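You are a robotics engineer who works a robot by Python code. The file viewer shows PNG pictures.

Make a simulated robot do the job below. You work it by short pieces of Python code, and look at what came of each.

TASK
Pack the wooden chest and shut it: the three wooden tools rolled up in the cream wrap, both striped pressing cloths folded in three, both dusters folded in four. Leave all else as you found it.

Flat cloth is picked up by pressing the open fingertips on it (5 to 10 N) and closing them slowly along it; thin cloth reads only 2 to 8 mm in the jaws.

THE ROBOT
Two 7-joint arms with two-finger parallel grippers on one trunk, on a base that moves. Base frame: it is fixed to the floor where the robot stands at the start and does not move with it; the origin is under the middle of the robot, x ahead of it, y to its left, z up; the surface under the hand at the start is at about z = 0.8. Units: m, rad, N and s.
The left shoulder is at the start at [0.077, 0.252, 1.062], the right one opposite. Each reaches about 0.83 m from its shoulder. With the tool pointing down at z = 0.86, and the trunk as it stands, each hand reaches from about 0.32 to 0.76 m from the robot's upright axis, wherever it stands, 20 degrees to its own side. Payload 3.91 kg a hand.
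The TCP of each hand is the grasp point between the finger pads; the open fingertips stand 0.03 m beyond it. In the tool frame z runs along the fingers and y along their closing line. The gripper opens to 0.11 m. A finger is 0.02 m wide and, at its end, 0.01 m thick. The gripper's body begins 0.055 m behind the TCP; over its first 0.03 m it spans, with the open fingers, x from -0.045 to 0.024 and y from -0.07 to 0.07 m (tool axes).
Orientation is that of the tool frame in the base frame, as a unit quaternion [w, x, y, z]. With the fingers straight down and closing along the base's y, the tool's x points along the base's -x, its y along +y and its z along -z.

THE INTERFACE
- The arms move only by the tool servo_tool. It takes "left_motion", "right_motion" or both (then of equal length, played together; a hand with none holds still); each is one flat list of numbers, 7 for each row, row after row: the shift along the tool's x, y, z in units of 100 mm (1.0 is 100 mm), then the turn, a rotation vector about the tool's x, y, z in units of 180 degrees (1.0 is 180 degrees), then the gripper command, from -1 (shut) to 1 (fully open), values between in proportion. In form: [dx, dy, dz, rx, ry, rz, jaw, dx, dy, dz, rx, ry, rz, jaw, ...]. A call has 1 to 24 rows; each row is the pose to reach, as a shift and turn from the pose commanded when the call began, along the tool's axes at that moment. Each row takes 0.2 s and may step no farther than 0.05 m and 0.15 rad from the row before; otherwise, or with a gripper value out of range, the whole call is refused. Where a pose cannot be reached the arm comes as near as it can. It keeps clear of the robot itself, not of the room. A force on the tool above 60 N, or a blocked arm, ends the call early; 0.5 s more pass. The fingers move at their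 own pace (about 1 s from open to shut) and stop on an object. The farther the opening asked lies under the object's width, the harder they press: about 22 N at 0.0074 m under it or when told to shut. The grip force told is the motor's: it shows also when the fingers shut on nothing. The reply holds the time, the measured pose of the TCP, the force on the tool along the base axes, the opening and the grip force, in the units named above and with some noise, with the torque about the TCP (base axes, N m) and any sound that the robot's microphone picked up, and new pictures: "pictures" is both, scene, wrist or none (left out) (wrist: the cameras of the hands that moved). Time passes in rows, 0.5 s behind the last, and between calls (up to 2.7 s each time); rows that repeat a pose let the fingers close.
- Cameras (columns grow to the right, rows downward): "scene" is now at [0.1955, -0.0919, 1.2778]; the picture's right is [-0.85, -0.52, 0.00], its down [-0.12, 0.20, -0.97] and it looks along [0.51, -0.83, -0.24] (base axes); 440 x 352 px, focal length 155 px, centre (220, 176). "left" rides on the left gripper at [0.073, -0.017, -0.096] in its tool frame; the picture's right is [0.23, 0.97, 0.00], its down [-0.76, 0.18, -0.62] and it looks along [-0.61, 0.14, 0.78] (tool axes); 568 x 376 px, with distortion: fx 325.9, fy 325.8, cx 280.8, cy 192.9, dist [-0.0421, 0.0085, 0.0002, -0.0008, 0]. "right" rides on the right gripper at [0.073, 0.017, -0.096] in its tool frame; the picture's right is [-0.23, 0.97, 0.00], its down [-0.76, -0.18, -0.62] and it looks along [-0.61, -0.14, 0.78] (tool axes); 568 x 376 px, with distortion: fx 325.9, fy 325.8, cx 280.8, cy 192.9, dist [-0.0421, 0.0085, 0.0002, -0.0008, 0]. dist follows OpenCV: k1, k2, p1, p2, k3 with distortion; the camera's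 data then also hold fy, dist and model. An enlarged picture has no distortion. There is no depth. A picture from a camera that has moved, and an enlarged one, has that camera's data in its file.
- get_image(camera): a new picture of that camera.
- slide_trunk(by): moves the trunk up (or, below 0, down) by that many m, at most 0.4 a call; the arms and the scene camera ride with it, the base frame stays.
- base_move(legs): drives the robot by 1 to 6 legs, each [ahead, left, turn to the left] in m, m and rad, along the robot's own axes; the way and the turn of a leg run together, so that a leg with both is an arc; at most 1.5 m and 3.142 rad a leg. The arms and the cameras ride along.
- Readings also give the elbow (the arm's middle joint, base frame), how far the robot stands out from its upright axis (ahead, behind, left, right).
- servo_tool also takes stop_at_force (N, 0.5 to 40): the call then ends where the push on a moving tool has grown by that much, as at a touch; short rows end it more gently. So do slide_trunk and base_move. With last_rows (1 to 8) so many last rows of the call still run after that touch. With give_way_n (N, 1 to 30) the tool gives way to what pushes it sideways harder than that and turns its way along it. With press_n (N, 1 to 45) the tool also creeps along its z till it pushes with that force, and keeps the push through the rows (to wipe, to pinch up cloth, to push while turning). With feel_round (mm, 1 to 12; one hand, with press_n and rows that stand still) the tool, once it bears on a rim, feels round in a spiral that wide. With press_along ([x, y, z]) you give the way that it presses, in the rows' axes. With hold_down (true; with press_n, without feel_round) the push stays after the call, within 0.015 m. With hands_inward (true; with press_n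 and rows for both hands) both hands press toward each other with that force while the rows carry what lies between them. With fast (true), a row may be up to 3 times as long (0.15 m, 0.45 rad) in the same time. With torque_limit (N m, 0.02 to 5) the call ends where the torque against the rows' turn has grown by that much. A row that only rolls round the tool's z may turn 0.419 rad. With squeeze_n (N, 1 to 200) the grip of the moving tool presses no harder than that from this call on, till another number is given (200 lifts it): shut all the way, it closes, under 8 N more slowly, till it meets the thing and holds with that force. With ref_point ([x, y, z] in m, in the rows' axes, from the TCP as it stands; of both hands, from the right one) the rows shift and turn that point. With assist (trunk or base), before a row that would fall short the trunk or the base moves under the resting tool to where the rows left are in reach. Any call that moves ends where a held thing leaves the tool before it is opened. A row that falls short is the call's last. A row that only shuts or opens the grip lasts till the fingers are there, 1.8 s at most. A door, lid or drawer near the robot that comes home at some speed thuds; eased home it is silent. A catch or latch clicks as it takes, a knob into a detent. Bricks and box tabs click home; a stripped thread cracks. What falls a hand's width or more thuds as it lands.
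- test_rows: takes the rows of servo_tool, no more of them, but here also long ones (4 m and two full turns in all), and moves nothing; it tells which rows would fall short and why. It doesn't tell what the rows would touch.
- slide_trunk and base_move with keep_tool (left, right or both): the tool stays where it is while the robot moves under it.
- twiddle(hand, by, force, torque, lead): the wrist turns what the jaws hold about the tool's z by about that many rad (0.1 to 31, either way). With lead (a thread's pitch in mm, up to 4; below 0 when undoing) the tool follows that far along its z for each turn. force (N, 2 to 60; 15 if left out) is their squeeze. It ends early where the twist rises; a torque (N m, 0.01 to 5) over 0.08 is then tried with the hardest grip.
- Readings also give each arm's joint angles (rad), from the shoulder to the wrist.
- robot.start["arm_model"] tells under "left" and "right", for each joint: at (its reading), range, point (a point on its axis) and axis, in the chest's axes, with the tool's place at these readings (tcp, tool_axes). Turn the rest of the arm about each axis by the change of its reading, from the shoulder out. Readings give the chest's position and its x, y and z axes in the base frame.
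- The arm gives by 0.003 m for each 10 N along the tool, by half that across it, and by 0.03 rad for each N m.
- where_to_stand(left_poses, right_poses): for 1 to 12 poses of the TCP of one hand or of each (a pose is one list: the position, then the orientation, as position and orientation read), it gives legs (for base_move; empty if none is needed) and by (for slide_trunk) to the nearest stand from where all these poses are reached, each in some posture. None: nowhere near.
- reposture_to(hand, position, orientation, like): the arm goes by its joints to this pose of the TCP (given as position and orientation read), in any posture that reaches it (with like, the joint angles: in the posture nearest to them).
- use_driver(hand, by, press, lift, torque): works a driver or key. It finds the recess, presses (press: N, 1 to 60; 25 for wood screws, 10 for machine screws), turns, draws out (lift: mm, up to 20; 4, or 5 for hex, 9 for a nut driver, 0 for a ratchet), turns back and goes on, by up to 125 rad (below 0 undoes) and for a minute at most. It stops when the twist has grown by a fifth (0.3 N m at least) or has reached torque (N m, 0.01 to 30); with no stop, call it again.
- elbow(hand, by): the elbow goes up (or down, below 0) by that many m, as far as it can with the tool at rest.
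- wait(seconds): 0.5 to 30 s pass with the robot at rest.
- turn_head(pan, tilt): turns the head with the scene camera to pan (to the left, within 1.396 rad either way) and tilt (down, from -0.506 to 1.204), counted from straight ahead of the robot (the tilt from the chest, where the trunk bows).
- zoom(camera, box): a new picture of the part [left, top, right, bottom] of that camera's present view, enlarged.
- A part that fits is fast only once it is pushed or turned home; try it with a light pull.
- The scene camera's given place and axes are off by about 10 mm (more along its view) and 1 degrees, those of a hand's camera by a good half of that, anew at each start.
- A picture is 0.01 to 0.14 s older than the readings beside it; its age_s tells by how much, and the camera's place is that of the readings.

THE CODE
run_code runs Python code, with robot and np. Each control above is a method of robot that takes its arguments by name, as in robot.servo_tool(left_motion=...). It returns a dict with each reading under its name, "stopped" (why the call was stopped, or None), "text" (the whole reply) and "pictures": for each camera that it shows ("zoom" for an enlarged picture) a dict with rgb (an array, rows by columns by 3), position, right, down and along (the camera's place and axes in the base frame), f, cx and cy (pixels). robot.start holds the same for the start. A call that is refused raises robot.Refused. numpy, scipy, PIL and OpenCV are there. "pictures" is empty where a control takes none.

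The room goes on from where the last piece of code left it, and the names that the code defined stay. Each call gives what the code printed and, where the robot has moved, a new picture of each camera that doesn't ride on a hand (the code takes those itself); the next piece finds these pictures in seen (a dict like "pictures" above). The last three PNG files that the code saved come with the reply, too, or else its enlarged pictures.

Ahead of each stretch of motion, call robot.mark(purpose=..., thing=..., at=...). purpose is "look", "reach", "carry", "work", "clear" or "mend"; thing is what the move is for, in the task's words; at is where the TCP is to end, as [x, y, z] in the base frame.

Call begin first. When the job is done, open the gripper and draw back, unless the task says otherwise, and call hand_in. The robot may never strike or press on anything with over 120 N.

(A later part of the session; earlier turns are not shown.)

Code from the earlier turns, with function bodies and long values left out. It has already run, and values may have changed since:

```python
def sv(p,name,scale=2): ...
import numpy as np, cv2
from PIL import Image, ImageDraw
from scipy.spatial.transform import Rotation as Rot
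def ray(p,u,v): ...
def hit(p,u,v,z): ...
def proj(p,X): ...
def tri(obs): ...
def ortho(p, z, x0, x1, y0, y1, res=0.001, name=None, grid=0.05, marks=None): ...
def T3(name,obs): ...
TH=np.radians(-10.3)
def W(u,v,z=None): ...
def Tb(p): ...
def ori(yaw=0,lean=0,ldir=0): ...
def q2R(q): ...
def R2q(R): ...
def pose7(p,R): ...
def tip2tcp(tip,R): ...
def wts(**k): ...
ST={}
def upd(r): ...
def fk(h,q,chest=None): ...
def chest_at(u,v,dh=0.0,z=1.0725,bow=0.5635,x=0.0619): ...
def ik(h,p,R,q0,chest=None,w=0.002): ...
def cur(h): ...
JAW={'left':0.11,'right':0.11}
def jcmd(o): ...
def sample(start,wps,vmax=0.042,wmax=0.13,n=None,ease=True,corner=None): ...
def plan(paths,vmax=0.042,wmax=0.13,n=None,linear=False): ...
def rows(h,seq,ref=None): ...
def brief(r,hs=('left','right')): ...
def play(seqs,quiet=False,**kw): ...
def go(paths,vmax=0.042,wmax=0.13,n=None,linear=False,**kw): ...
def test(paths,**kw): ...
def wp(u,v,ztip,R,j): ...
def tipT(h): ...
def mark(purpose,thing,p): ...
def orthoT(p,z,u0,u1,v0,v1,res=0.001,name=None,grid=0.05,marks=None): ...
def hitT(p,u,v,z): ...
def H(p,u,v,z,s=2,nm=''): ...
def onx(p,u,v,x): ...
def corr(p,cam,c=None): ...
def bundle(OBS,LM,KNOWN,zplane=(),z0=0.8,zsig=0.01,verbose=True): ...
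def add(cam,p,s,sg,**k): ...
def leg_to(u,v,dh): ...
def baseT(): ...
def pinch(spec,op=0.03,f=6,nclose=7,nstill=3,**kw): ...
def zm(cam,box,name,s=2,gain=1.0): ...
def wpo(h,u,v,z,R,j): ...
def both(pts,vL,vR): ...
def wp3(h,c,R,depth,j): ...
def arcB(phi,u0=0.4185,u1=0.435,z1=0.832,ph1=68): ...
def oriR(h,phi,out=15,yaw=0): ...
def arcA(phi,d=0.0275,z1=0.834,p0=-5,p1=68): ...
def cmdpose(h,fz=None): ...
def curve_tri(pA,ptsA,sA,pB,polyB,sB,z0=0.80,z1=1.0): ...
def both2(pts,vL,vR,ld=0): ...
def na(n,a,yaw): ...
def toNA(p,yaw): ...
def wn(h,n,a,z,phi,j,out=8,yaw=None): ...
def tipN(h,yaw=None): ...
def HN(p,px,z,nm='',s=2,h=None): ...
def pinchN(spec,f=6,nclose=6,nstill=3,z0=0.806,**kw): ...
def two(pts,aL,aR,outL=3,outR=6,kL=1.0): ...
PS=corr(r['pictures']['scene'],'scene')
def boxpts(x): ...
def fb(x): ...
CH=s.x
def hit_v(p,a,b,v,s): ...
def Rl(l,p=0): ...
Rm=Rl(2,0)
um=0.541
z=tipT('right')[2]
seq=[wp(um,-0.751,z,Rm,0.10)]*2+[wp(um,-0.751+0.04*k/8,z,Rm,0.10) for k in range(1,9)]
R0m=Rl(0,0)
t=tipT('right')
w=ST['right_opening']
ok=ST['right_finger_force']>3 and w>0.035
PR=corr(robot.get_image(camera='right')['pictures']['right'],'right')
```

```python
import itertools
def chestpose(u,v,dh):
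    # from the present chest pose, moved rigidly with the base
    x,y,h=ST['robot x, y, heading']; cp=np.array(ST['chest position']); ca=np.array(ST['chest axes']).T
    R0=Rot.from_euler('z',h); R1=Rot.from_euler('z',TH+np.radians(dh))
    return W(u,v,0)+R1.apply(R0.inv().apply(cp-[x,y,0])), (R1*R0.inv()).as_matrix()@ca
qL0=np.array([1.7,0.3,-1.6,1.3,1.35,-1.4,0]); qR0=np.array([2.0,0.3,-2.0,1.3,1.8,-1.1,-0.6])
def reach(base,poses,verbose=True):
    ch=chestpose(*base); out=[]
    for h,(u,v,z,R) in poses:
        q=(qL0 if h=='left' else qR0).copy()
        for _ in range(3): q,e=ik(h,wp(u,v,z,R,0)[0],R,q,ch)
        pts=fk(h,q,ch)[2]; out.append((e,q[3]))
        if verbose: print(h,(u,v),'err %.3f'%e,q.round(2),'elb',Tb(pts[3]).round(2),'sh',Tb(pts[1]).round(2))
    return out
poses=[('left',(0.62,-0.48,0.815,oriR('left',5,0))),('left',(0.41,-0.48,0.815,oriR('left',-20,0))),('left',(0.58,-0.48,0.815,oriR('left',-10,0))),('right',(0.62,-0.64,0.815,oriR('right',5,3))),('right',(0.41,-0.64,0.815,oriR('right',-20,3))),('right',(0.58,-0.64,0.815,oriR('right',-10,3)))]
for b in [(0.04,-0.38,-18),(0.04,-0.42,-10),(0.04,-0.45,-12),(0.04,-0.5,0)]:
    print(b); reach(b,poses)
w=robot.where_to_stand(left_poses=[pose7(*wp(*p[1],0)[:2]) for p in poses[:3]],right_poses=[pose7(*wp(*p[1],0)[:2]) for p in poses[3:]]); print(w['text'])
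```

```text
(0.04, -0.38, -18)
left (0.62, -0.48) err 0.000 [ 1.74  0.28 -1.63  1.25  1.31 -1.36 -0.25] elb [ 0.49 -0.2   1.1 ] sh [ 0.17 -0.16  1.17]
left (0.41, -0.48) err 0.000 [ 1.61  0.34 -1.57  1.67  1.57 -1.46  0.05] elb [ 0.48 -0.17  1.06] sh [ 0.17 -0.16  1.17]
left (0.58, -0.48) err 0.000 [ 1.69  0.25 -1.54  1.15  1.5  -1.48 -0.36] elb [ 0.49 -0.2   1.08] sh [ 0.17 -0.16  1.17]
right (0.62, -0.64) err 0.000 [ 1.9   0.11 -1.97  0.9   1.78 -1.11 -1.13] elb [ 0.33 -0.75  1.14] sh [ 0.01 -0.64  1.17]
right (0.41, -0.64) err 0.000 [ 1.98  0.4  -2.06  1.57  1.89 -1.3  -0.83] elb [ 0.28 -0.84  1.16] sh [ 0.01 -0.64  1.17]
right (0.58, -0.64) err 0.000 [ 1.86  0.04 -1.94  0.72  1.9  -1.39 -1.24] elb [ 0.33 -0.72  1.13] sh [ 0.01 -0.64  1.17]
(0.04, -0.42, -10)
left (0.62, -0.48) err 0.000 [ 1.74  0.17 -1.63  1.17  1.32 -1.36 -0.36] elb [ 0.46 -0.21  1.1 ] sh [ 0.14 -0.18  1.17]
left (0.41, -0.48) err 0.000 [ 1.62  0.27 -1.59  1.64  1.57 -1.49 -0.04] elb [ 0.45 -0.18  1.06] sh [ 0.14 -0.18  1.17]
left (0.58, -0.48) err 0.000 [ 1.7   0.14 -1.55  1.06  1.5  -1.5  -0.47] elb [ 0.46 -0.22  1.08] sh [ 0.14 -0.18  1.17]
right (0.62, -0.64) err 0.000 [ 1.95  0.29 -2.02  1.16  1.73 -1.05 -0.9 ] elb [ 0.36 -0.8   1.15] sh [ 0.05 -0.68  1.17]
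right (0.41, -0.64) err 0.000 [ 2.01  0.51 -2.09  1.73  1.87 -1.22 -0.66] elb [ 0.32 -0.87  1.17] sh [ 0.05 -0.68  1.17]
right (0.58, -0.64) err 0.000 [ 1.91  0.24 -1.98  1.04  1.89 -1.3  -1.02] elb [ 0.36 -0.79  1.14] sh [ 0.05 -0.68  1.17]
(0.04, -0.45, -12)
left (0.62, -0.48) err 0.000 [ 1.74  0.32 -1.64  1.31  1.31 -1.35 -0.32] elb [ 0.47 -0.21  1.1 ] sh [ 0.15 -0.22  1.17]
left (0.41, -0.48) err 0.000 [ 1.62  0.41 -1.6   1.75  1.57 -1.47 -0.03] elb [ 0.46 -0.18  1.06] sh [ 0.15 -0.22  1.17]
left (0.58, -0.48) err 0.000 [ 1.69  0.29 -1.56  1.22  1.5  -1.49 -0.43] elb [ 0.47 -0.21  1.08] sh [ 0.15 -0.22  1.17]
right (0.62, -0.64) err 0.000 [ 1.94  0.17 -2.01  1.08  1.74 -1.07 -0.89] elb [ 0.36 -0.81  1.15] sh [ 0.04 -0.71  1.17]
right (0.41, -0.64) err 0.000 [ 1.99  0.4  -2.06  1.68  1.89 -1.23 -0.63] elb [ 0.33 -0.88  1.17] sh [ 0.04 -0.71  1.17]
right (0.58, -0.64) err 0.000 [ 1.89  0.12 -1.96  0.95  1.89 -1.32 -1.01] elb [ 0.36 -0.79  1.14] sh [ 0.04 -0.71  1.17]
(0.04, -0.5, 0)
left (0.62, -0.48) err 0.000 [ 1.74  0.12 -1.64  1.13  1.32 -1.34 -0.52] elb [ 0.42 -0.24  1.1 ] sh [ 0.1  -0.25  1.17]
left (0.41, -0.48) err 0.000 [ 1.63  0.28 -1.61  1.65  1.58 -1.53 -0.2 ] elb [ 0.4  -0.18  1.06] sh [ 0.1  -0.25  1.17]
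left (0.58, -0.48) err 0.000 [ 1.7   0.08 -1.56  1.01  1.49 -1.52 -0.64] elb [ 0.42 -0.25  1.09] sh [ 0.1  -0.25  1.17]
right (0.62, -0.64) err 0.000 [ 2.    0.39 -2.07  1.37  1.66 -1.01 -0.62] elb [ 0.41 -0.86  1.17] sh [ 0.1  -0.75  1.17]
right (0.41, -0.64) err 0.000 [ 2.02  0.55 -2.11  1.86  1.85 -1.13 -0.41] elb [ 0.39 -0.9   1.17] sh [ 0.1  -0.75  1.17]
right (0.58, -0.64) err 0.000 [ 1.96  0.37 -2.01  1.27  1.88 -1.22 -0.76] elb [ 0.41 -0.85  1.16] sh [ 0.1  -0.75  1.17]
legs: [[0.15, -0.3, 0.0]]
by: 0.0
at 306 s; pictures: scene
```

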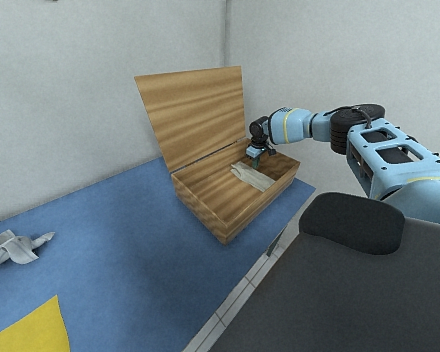

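```python
poses=[('left',(0.62,-0.47,0.815,oriR('left',5,0))),('left',(0.41,-0.47,0.815,oriR('left',-20,0))),('left',(0.58,-0.47,0.815,oriR('left',-10,0))),('right',(0.62,-0.63,0.815,oriR('right',5,3))),('right',(0.41,-0.63,0.815,oriR('right',-20,3))),('right',(0.45,-0.63,0.95,oriR('right',0,3))),('right',(0.58,-0.63,0.815,oriR('right',-10,3)))]
for b in [(0.04,-0.33,-15),(0.04,-0.30,-20),(0.04,-0.32,-20)]:
    print(b); reach(b,poses)
# room corner: intersect with back wall u=1.0
for px in [(566,20),(563,150)]:
    o,d=ray(PS,px[0]/2.5,px[1]/2.5); o=Tb(o); d=Tb(d); print([(o+d*(uu-o[0])/d[0]).round(3) for uu in (0.99,1.02,1.05)])
PSn=corr(robot.get_image(camera='scene')['pictures']['scene'],'scene'); sv(PSn,'s.png',3)
```

```text
(0.04, -0.33, -15)
left (0.62, -0.47) err 0.000 [ 1.74  0.05 -1.62  0.99  1.32 -1.36 -0.33] elb [ 0.47 -0.2   1.09] sh [ 0.16 -0.1   1.17]
left (0.41, -0.47) err 0.000 [ 1.61  0.15 -1.56  1.47  1.57 -1.49 -0.  ] elb [ 0.47 -0.16  1.06] sh [ 0.16 -0.1   1.17]
left (0.58, -0.47) err 0.000 [ 1.7   0.02 -1.53  0.87  1.49 -1.5  -0.46] elb [ 0.46 -0.21  1.08] sh [ 0.16 -0.1   1.17]
right (0.62, -0.63) err 0.000 [ 1.91  0.27 -1.98  0.99  1.78 -1.09 -1.15] elb [ 0.33 -0.73  1.14] sh [ 0.03 -0.59  1.17]
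right (0.41, -0.63) err 0.000 [ 2.01  0.55 -2.09  1.62  1.87 -1.29 -0.88] elb [ 0.28 -0.81  1.17] sh [ 0.03 -0.59  1.17]
right (0.45, -0.63) err 0.000 [ 2.29  0.71 -1.99  1.88  1.78 -1.26 -0.74] elb [ 0.23 -0.84  1.25] sh [ 0.03 -0.59  1.17]
right (0.58, -0.63) err 0.000 [ 1.88  0.2  -1.96  0.83  1.89 -1.36 -1.25] elb [ 0.34 -0.71  1.13] sh [ 0.03 -0.59  1.17]
(0.04, -0.3, -20)
left (0.62, -0.47) err 0.000 [ 1.74  0.1  -1.62  1.01  1.32 -1.36 -0.28] elb [ 0.49 -0.19  1.09] sh [ 0.18 -0.08  1.17]
left (0.41, -0.47) err 0.000 [ 1.61  0.17 -1.55  1.46  1.57 -1.47  0.05] elb [ 0.48 -0.16  1.06] sh [ 0.18 -0.08  1.17]
left (0.58, -0.47) err 0.000 [ 1.7   0.07 -1.52  0.9   1.5  -1.49 -0.4 ] elb [ 0.48 -0.2   1.08] sh [ 0.18 -0.08  1.17]
right (0.62, -0.63) err 0.000 [ 1.87  0.13 -1.94  0.75  1.82 -1.14 -1.34] elb [ 0.31 -0.68  1.13] sh [ 0.01 -0.56  1.17]
right (0.41, -0.63) err 0.000 [ 1.99  0.48 -2.07  1.49  1.88 -1.34 -1.  ] elb [ 0.25 -0.78  1.16] sh [ 0.01 -0.56  1.17]
right (0.45, -0.63) err 0.000 [ 2.26  0.63 -1.97  1.77  1.8  -1.28 -0.87] elb [ 0.21 -0.81  1.24] sh [ 0.01 -0.56  1.17]
right (0.58, -0.63) err 0.000 [ 1.83  0.02 -1.93  0.5   1.9  -1.44 -1.46] elb [ 0.32 -0.65  1.12] sh [ 0.01 -0.56  1.17]
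(0.04, -0.32, -20)
left (0.62, -0.47) err 0.000 [ 1.74  0.17 -1.62  1.1   1.32 -1.36 -0.25] elb [ 0.49 -0.19  1.1 ] sh [ 0.18 -0.1   1.17]
left (0.41, -0.47) err 0.000 [ 1.61  0.23 -1.55  1.54  1.57 -1.46  0.06] elb [ 0.49 -0.16  1.06] sh [ 0.18 -0.1   1.17]
left (0.58, -0.47) err 0.000 [ 1.69  0.14 -1.53  1.    1.5  -1.49 -0.37] elb [ 0.49 -0.2   1.08] sh [ 0.18 -0.1   1.17]
right (0.62, -0.63) err 0.000 [ 1.87  0.11 -1.95  0.78  1.81 -1.13 -1.29] elb [ 0.31 -0.7   1.13] sh [ 0.01 -0.58  1.17]
right (0.41, -0.63) err 0.000 [ 1.98  0.44 -2.06  1.51  1.89 -1.33 -0.96] elb [ 0.26 -0.79  1.16] sh [ 0.01 -0.58  1.17]
right (0.45, -0.63) err 0.000 [ 2.26  0.6  -1.96  1.78  1.8  -1.27 -0.82] elb [ 0.21 -0.83  1.25] sh [ 0.01 -0.58  1.17]
right (0.58, -0.63) err 0.000 [ 1.83  0.01 -1.93  0.55  1.9  -1.43 -1.41] elb [ 0.32 -0.66  1.12] sh [ 0.01 -0.58  1.17]
[array([ 0.99 , -0.929,  1.449]), array([ 1.02 , -0.958,  1.454]), array([ 1.05 , -0.987,  1.458])]
[array([ 0.99 , -0.931,  1.251]), array([ 1.02 , -0.96 ,  1.248]), array([ 1.05 , -0.989,  1.245])]
at 306 s; pictures: s.png
```

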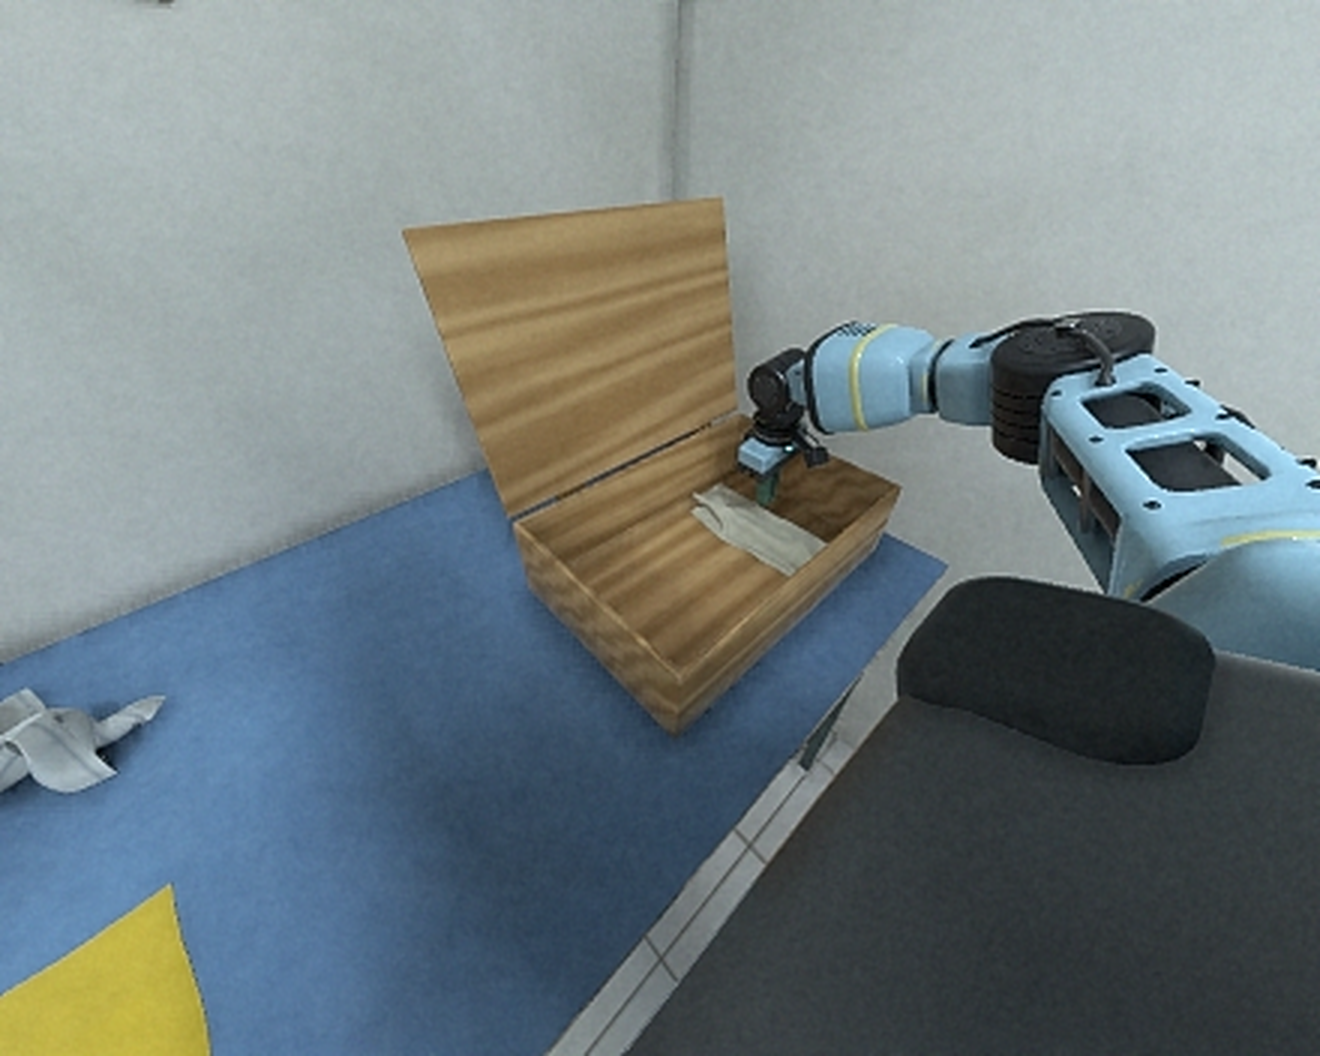

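```python
for nm,px,z in [('right side',(410,55),0.822),('right side',(470,210),0.822),('right side',(545,455),0.822),('crest',(700,120),0.831),('tail',(884,140),0.815),('tail',(815,415),0.815)]: H(PR,px[0],px[1],z,2,nm)
mark('mend','rolled cream wrap',tip2tcp(W(0.523,-0.555,0.817),ori(91)))
r=go({'right':[wp(um,-0.731,0.848,R0m,0.074),wp(um,-0.729,0.8175,R0m,0.074)]},vmax=0.012,squeeze_n=200)
print(tipT('right'))
PR=corr(robot.get_image(camera='right')['pictures']['right'],'right'); sv(PR,'r.png',2)
```

```text
right side [ 0.5081 -0.7692  0.822 ]
right side [ 0.5484 -0.7668  0.822 ]
right side [ 0.6462 -0.7683  0.822 ]
crest [ 0.5311 -0.7051  0.831 ]
tail [ 0.5489 -0.6608  0.815 ]
tail [ 0.6424 -0.6735  0.815 ]
t=307.5 
 right T[ 0.5409 -0.7288  0.8474] z^[ 0.   -0.01 -1.  ] open 0.0735 grip 0.0 F[-0.3  0.   0.8] q[ 1.94  1.06 -2.04  0.96  1.86 -1.15 -0.18] elbowT[ 0.26 -0.66  1.15]
  > right joints allow a turn about the tool's z of: [3.142, -2.793]
 rows 6 err 0.0002
[ 0.54106993 -0.72899216  0.81740078]
at 307 s; pictures: scene, r.png
```

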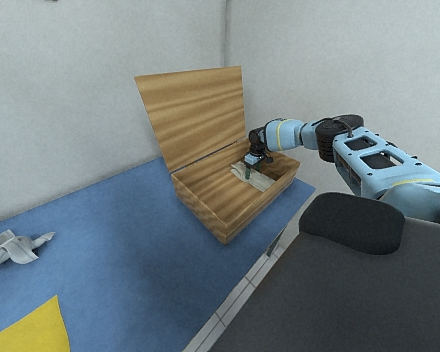

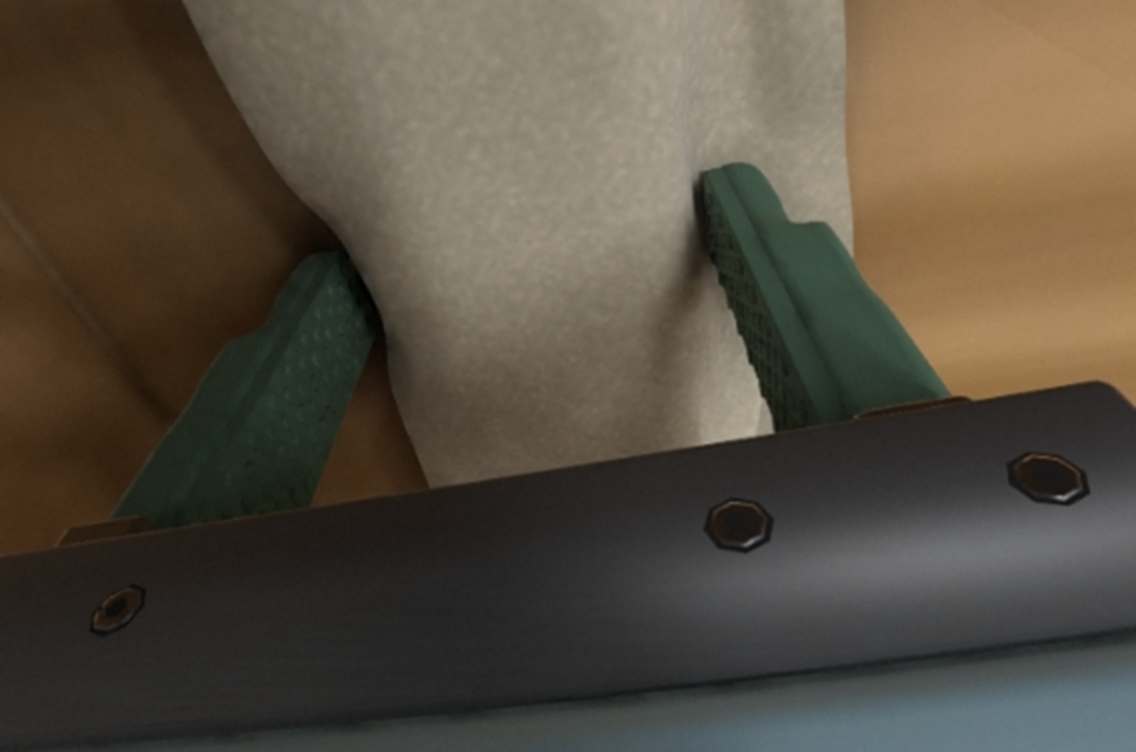

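```python
zz=0.8178
r=play({'right':[wp(um,-0.729,zz,R0m,0.0)]},squeeze_n=6,quiet=True); print(ST['right_opening'],ST['right_finger_force'],ST['right_ft_force'])
P={'right':[wp(0.541,-0.675,zz,ori(20),0),wp(0.538,-0.61,zz,ori(55),0),wp(0.523,-0.56,zz,ori(91),0)]}
test(P,vmax=0.015,wmax=0.12)
r=go(P,vmax=0.015,wmax=0.12)
PR=corr(robot.get_image(camera='right')['pictures']['right'],'right'); sv(PR,'r.png',2)
Ze=zm('scene',[180,140,280,220],'ze.png',3,1.2)
```

```text
0.0625 5.0 [-0.2, -0.1, -0.1]
N 14 every row is in reach
t=311.9 
 right T[ 0.5221 -0.5606  0.847 ] z^[ 0. -0. -1.] open 0.0614 grip 5.9 F[-1.3 -1.4  0.9] q[ 2.03  1.07 -2.08  1.56  1.61 -1.11 -1.12] elbowT[ 0.26 -0.66  1.17]
  > right joints allow a turn about the tool's z of: [4.014, -1.745]
 rows 14 err 0.0013
at 314 s; pictures: scene, r.png, ze.png
```

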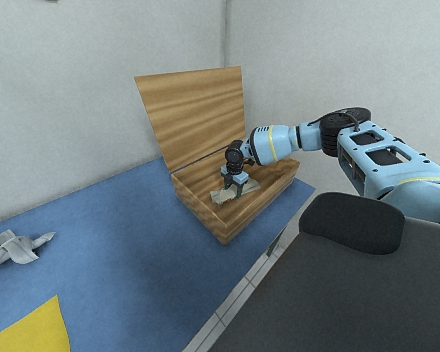

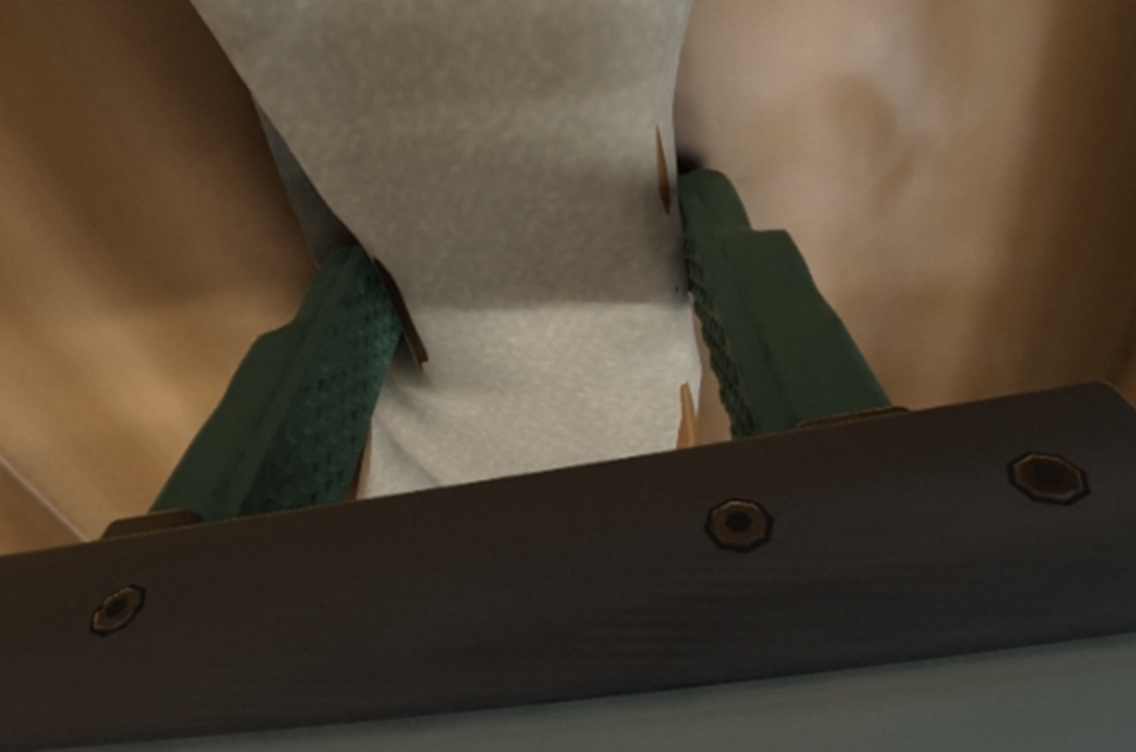

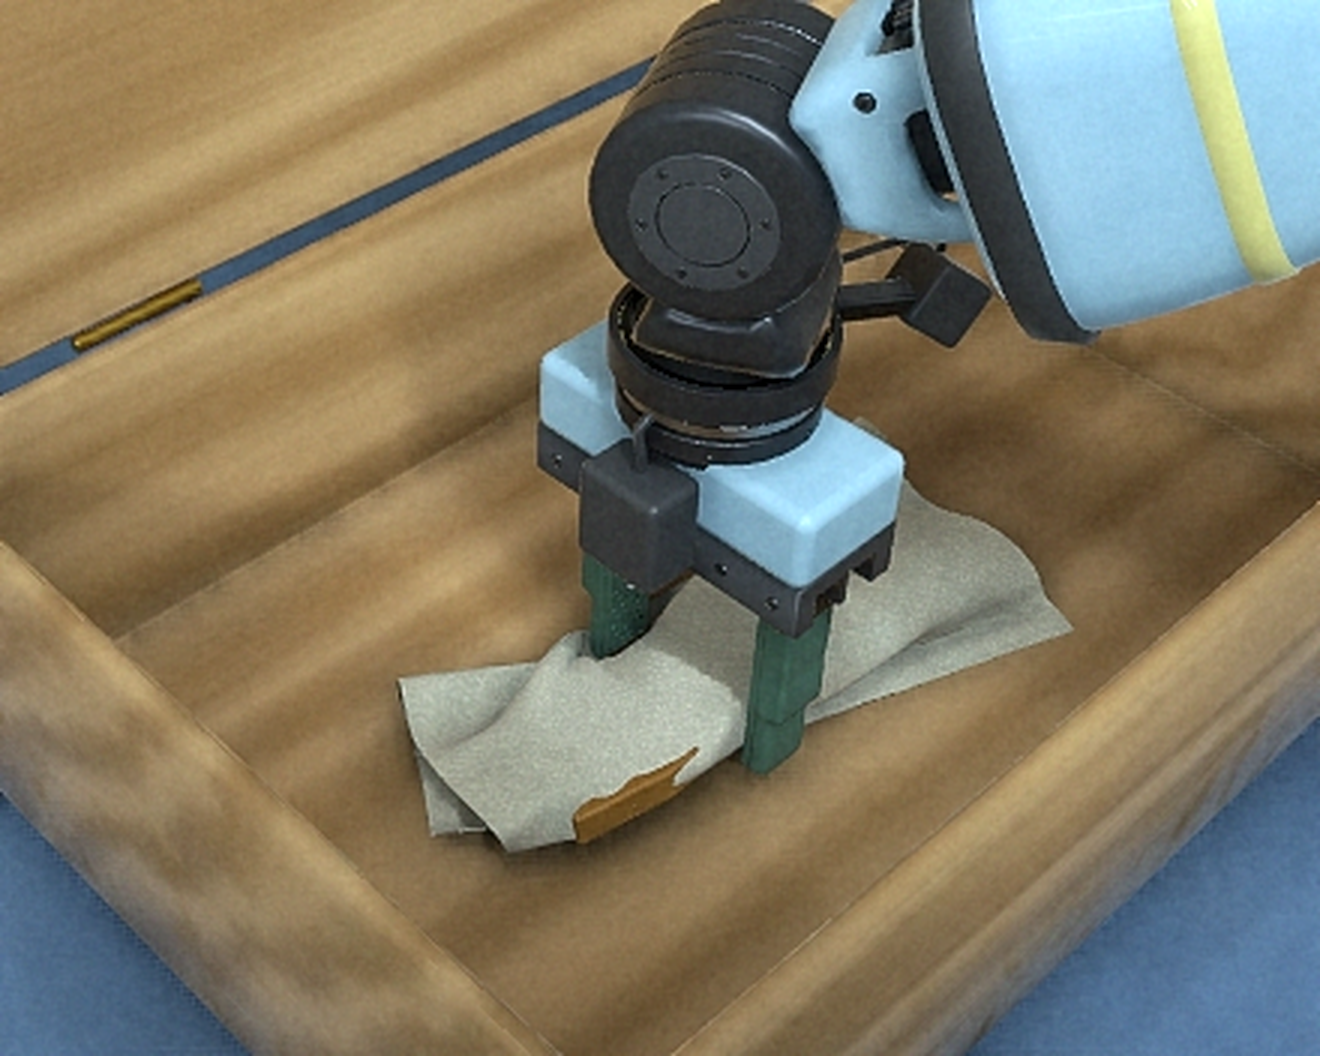

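```python
JAW['right']=0.062
t=tipT('right')
r=play({'right':[wp(t[0],t[1],0.818,ori(91),0.08)]},squeeze_n=200,quiet=True)
r=go({'right':[wp(t[0],t[1],0.85,ori(91),0.08),wp(0.52,-0.60,0.89,ori(91),0.05)]},vmax=0.02)
PR=corr(robot.get_image(camera='right')['pictures']['right'],'right'); sv(PR,'r.png',2)
Ze=zm('scene',[195,160,275,224],'ze.png',3,1.2)
```

```text
t=319.1 
 right T[ 0.5209 -0.6004  0.9199] z^[-0.01  0.   -1.  ] open 0.0496 grip 0.0 F[ 0.3 -0.4 -0.2] q[ 2.15  1.17 -2.    1.55  1.65 -1.31 -1.24] elbowT[ 0.23 -0.67  1.19]
  > right joints allow a turn about the tool's z of: [4.189, -1.745]
 rows 5 err 0.0010
at 319 s; pictures: scene, r.png, ze.png
```

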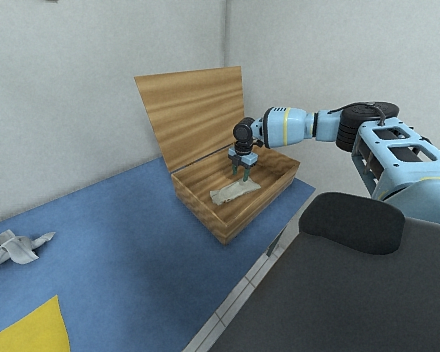

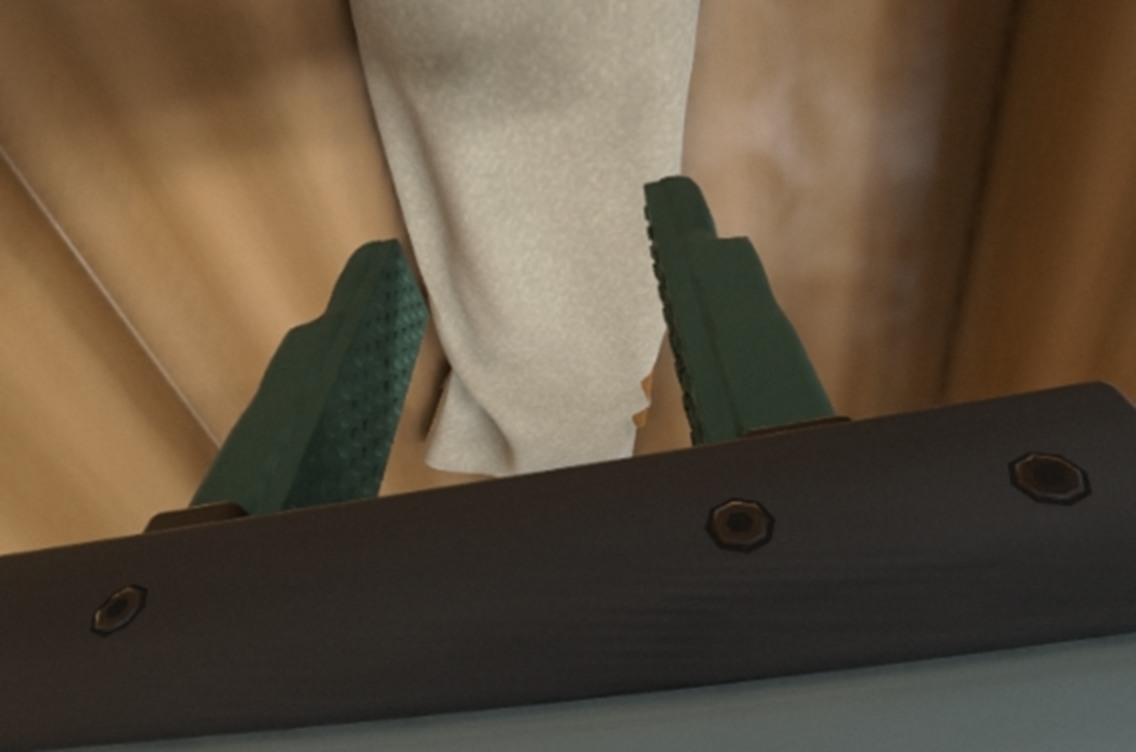

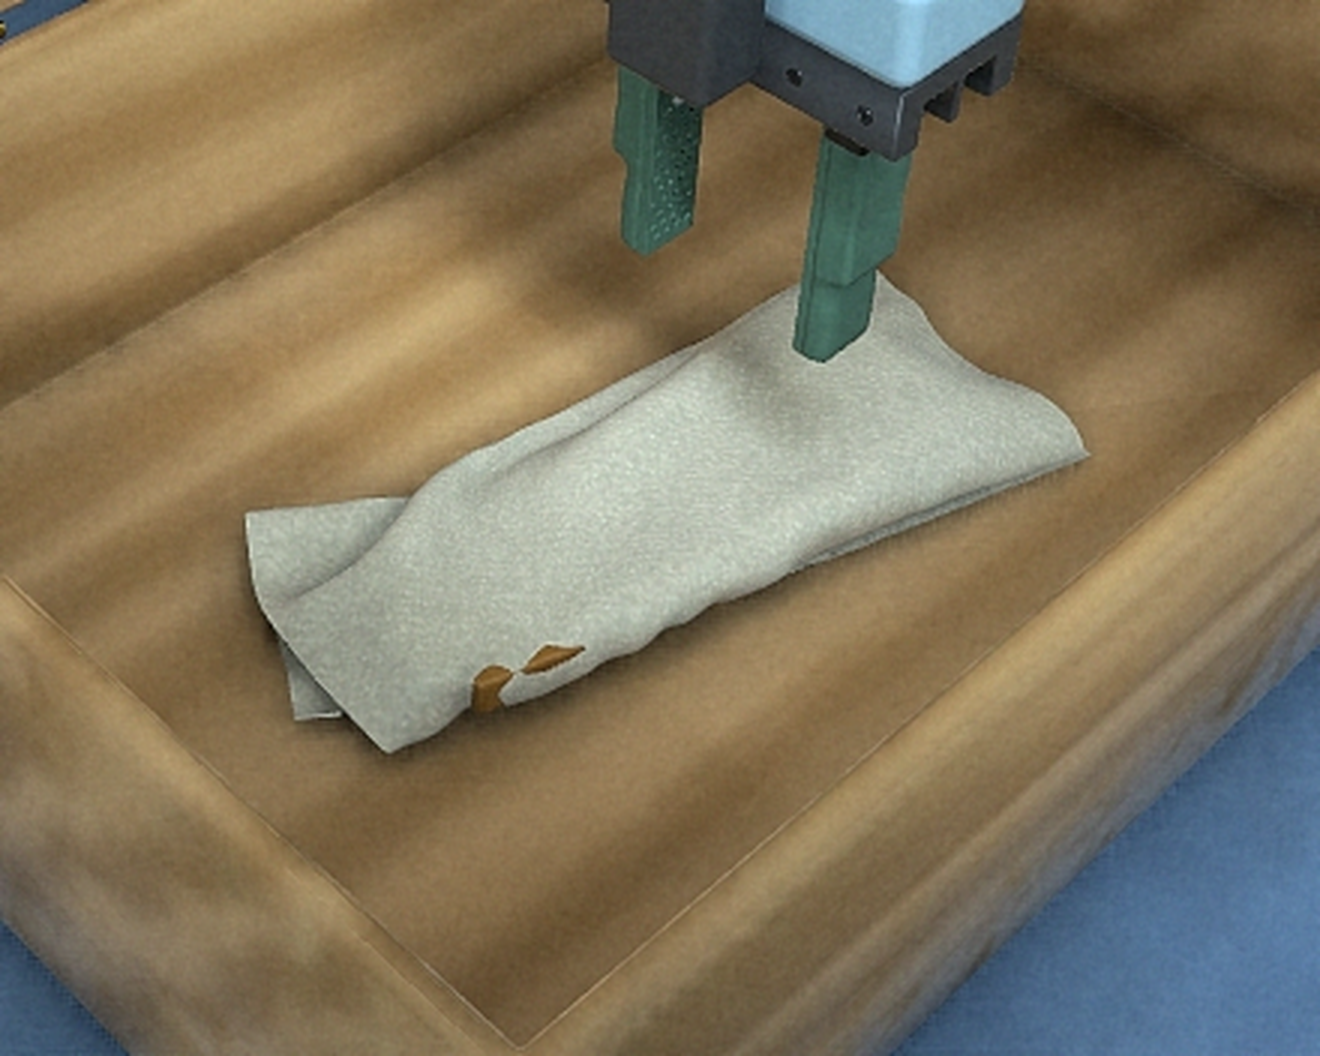

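```python
ZR=zm('right',[190,130,360,245],'zr.png',2,1.1)
Zf=zm('scene',[205,183,243,213],'zf.png',2.5,1.1)
orthoT(Ze,0.822,0.40,0.66,-0.74,-0.38,res=0.0003,name='o.png',grid=0.02);
```

```text
at 319 s; pictures: zr.png, zf.png, o.png
```

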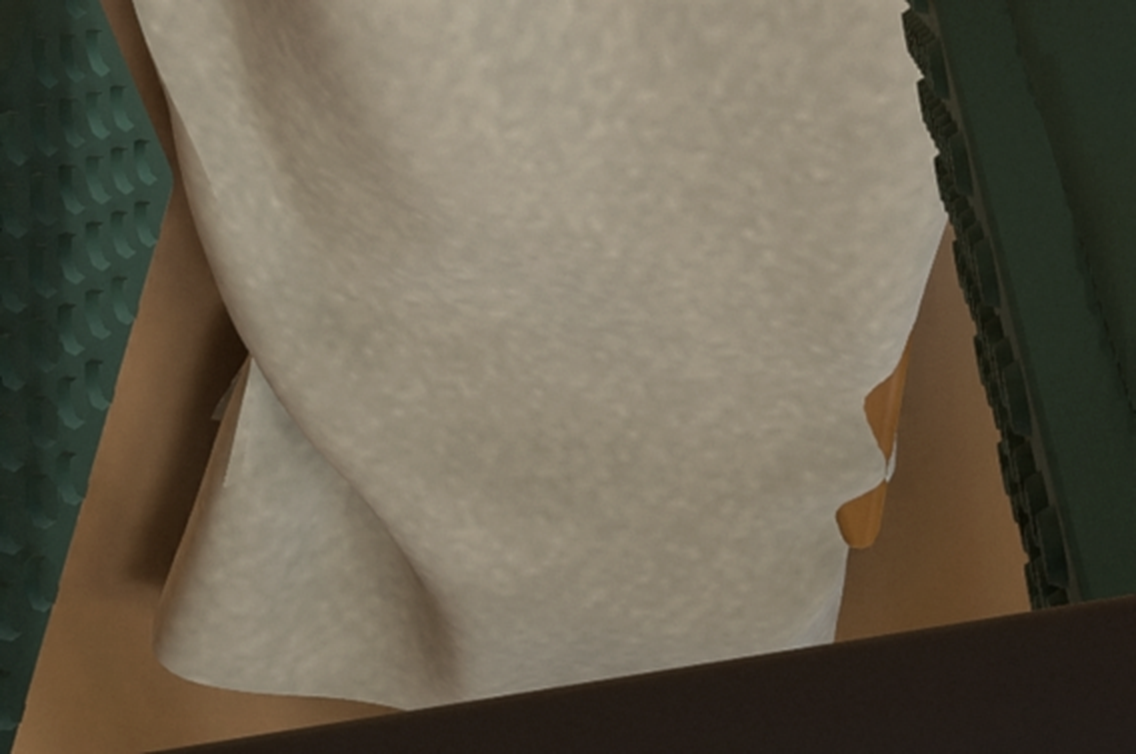

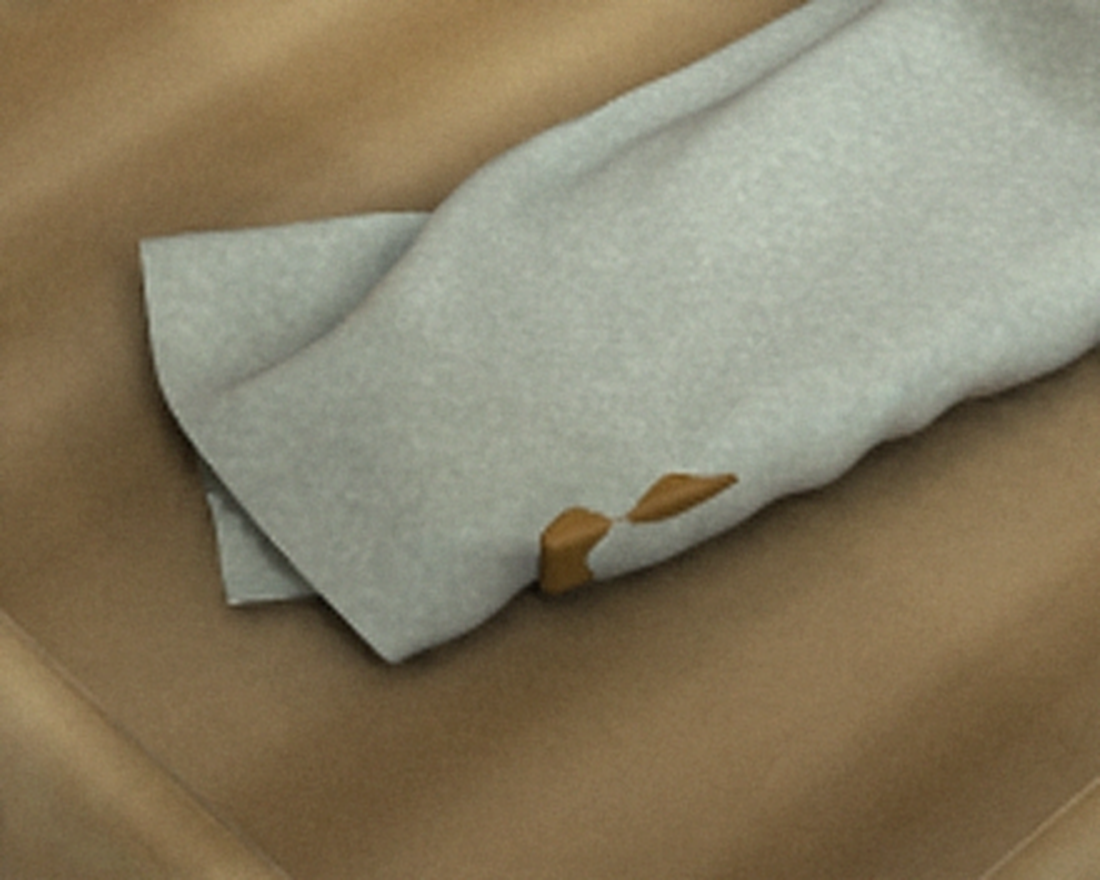

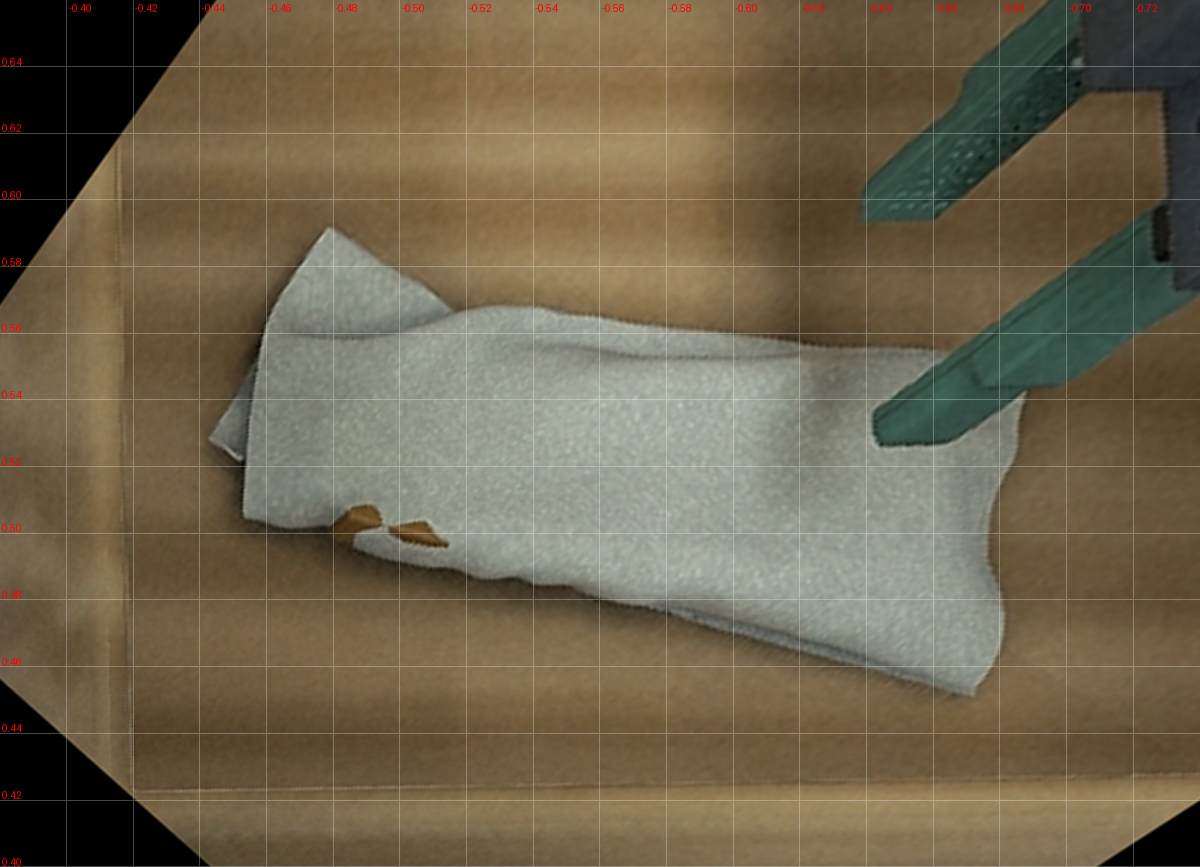

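```python
mark('mend','cream wrap',tip2tcp(W(0.51,-0.46,0.87),ori(-90)))
P={'left':[wp(0.64,0.06,0.985,ori(-135,20,180),0.03),wp(0.51,-0.145,0.99,ori(-78),0.024)]}
r=go(P)
leg=leg_to(0.04,-0.28,-14); print(leg)
r=upd(robot.base_move(legs=[leg],keep_tool='right')); brief(r); print(baseT())
r=upd(robot.turn_head(pan=-0.25,tilt=0.74))
PS=corr(r['pictures']['scene'],'scene'); sv(PS,'s.png',2.5)
PL=corr(robot.get_image(camera='left')['pictures']['left'],'left'); sv(PL,'l.png',2)
```

```text
t=322.3 
 left T[ 0.5091 -0.1454  1.0197] z^[-0.  0. -1.] open 0.0241 grip 0.0 F[-0.1 -0.   0.6] q[ 1.91  0.14 -1.38  1.5   1.49 -1.75 -0.01] elbowT[0.41 0.14 1.16]
  > left joints allow a turn about the tool's z of: [2.967, -2.967]
 rows 14 err 0.0010
[0.03468792803272647, -0.15198147179727098, -0.24611500823462212]
t=325.8 
 left T[ 0.5063 -0.4153  1.0197] z^[-0.  0. -1.] open 0.0241 grip 0.1 F[-0.2 -0.2  0.6] q[ 1.9   0.14 -1.38  1.49  1.49 -1.74 -0.02] elbowT[ 0.48 -0.11  1.16]
 right T[ 0.5219 -0.5988  0.9195] z^[-0.01  0.   -1.  ] open 0.0496 grip 0.1 F[-0.7 -0.3 -0.7] q[ 2.09  0.58 -1.95  1.55  1.69 -1.27 -0.9 ] elbowT[ 0.28 -0.76  1.2 ]
(array([ 0.04 , -0.278]), -14.1)
at 327 s; pictures: scene, s.png, l.png
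```

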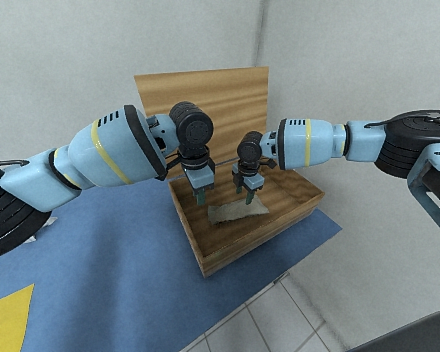

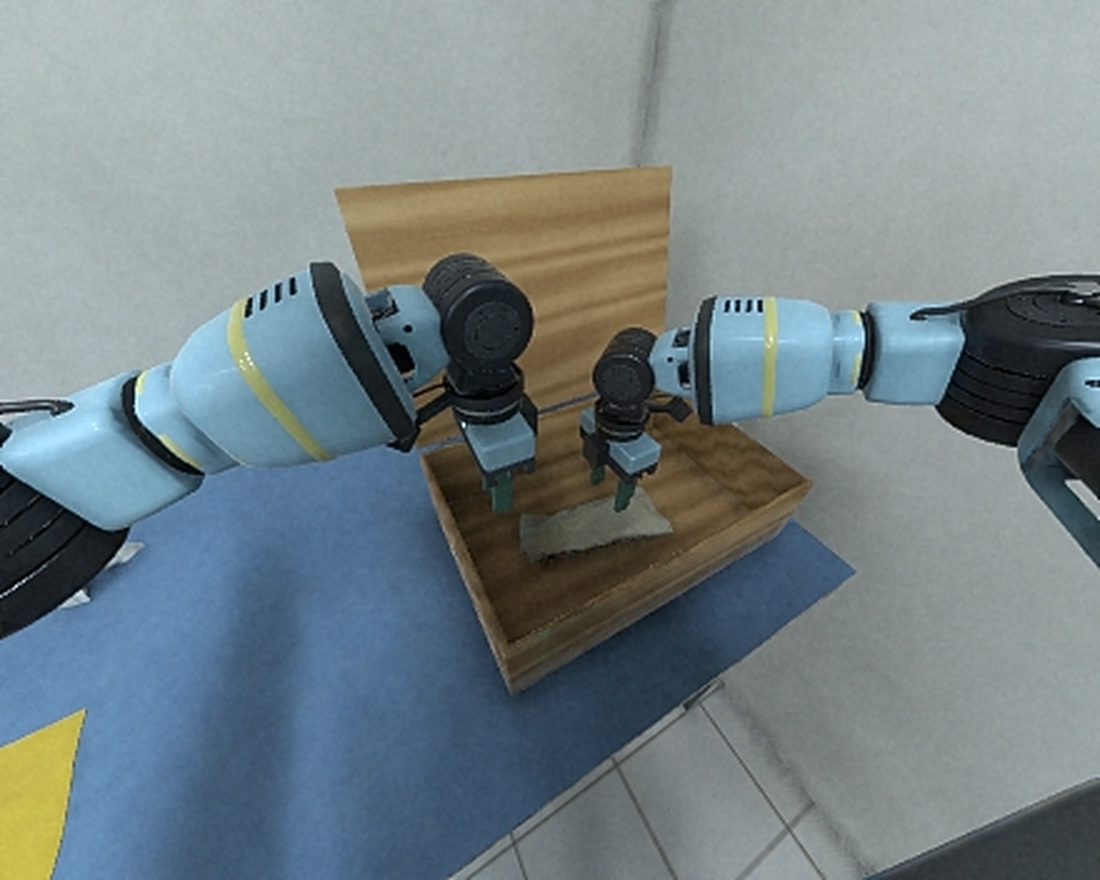

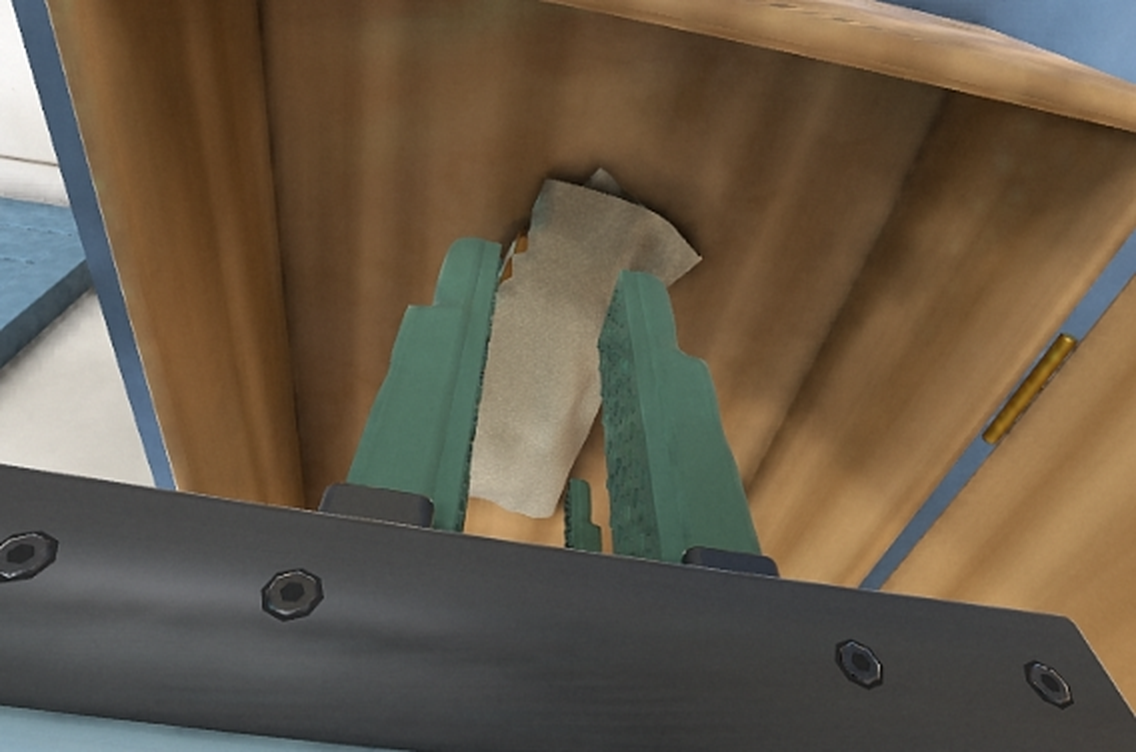

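```python
Zc=zm('scene',[160,160,335,300],'zc.png',3,1.3)
B=boxpts(CH); I=Image.open('zc.png'); D=ImageDraw.Draw(I)
for k,X in B.items():
    a,b=proj(Zc,X)[0]*3; D.ellipse([a-4,b-4,a+4,b+4],outline=(255,0,0)); D.text((a+5,b),k,fill=(255,0,0))
I.save('zc.png')
Ze=zm('scene',[200,186,276,236],'ze.png',3,1.7)
ZL=zm('left',[235,70,365,160],'zl.png',2,1.5)
```

```text
at 327 s; pictures: zc.png, ze.png, zl.png
```

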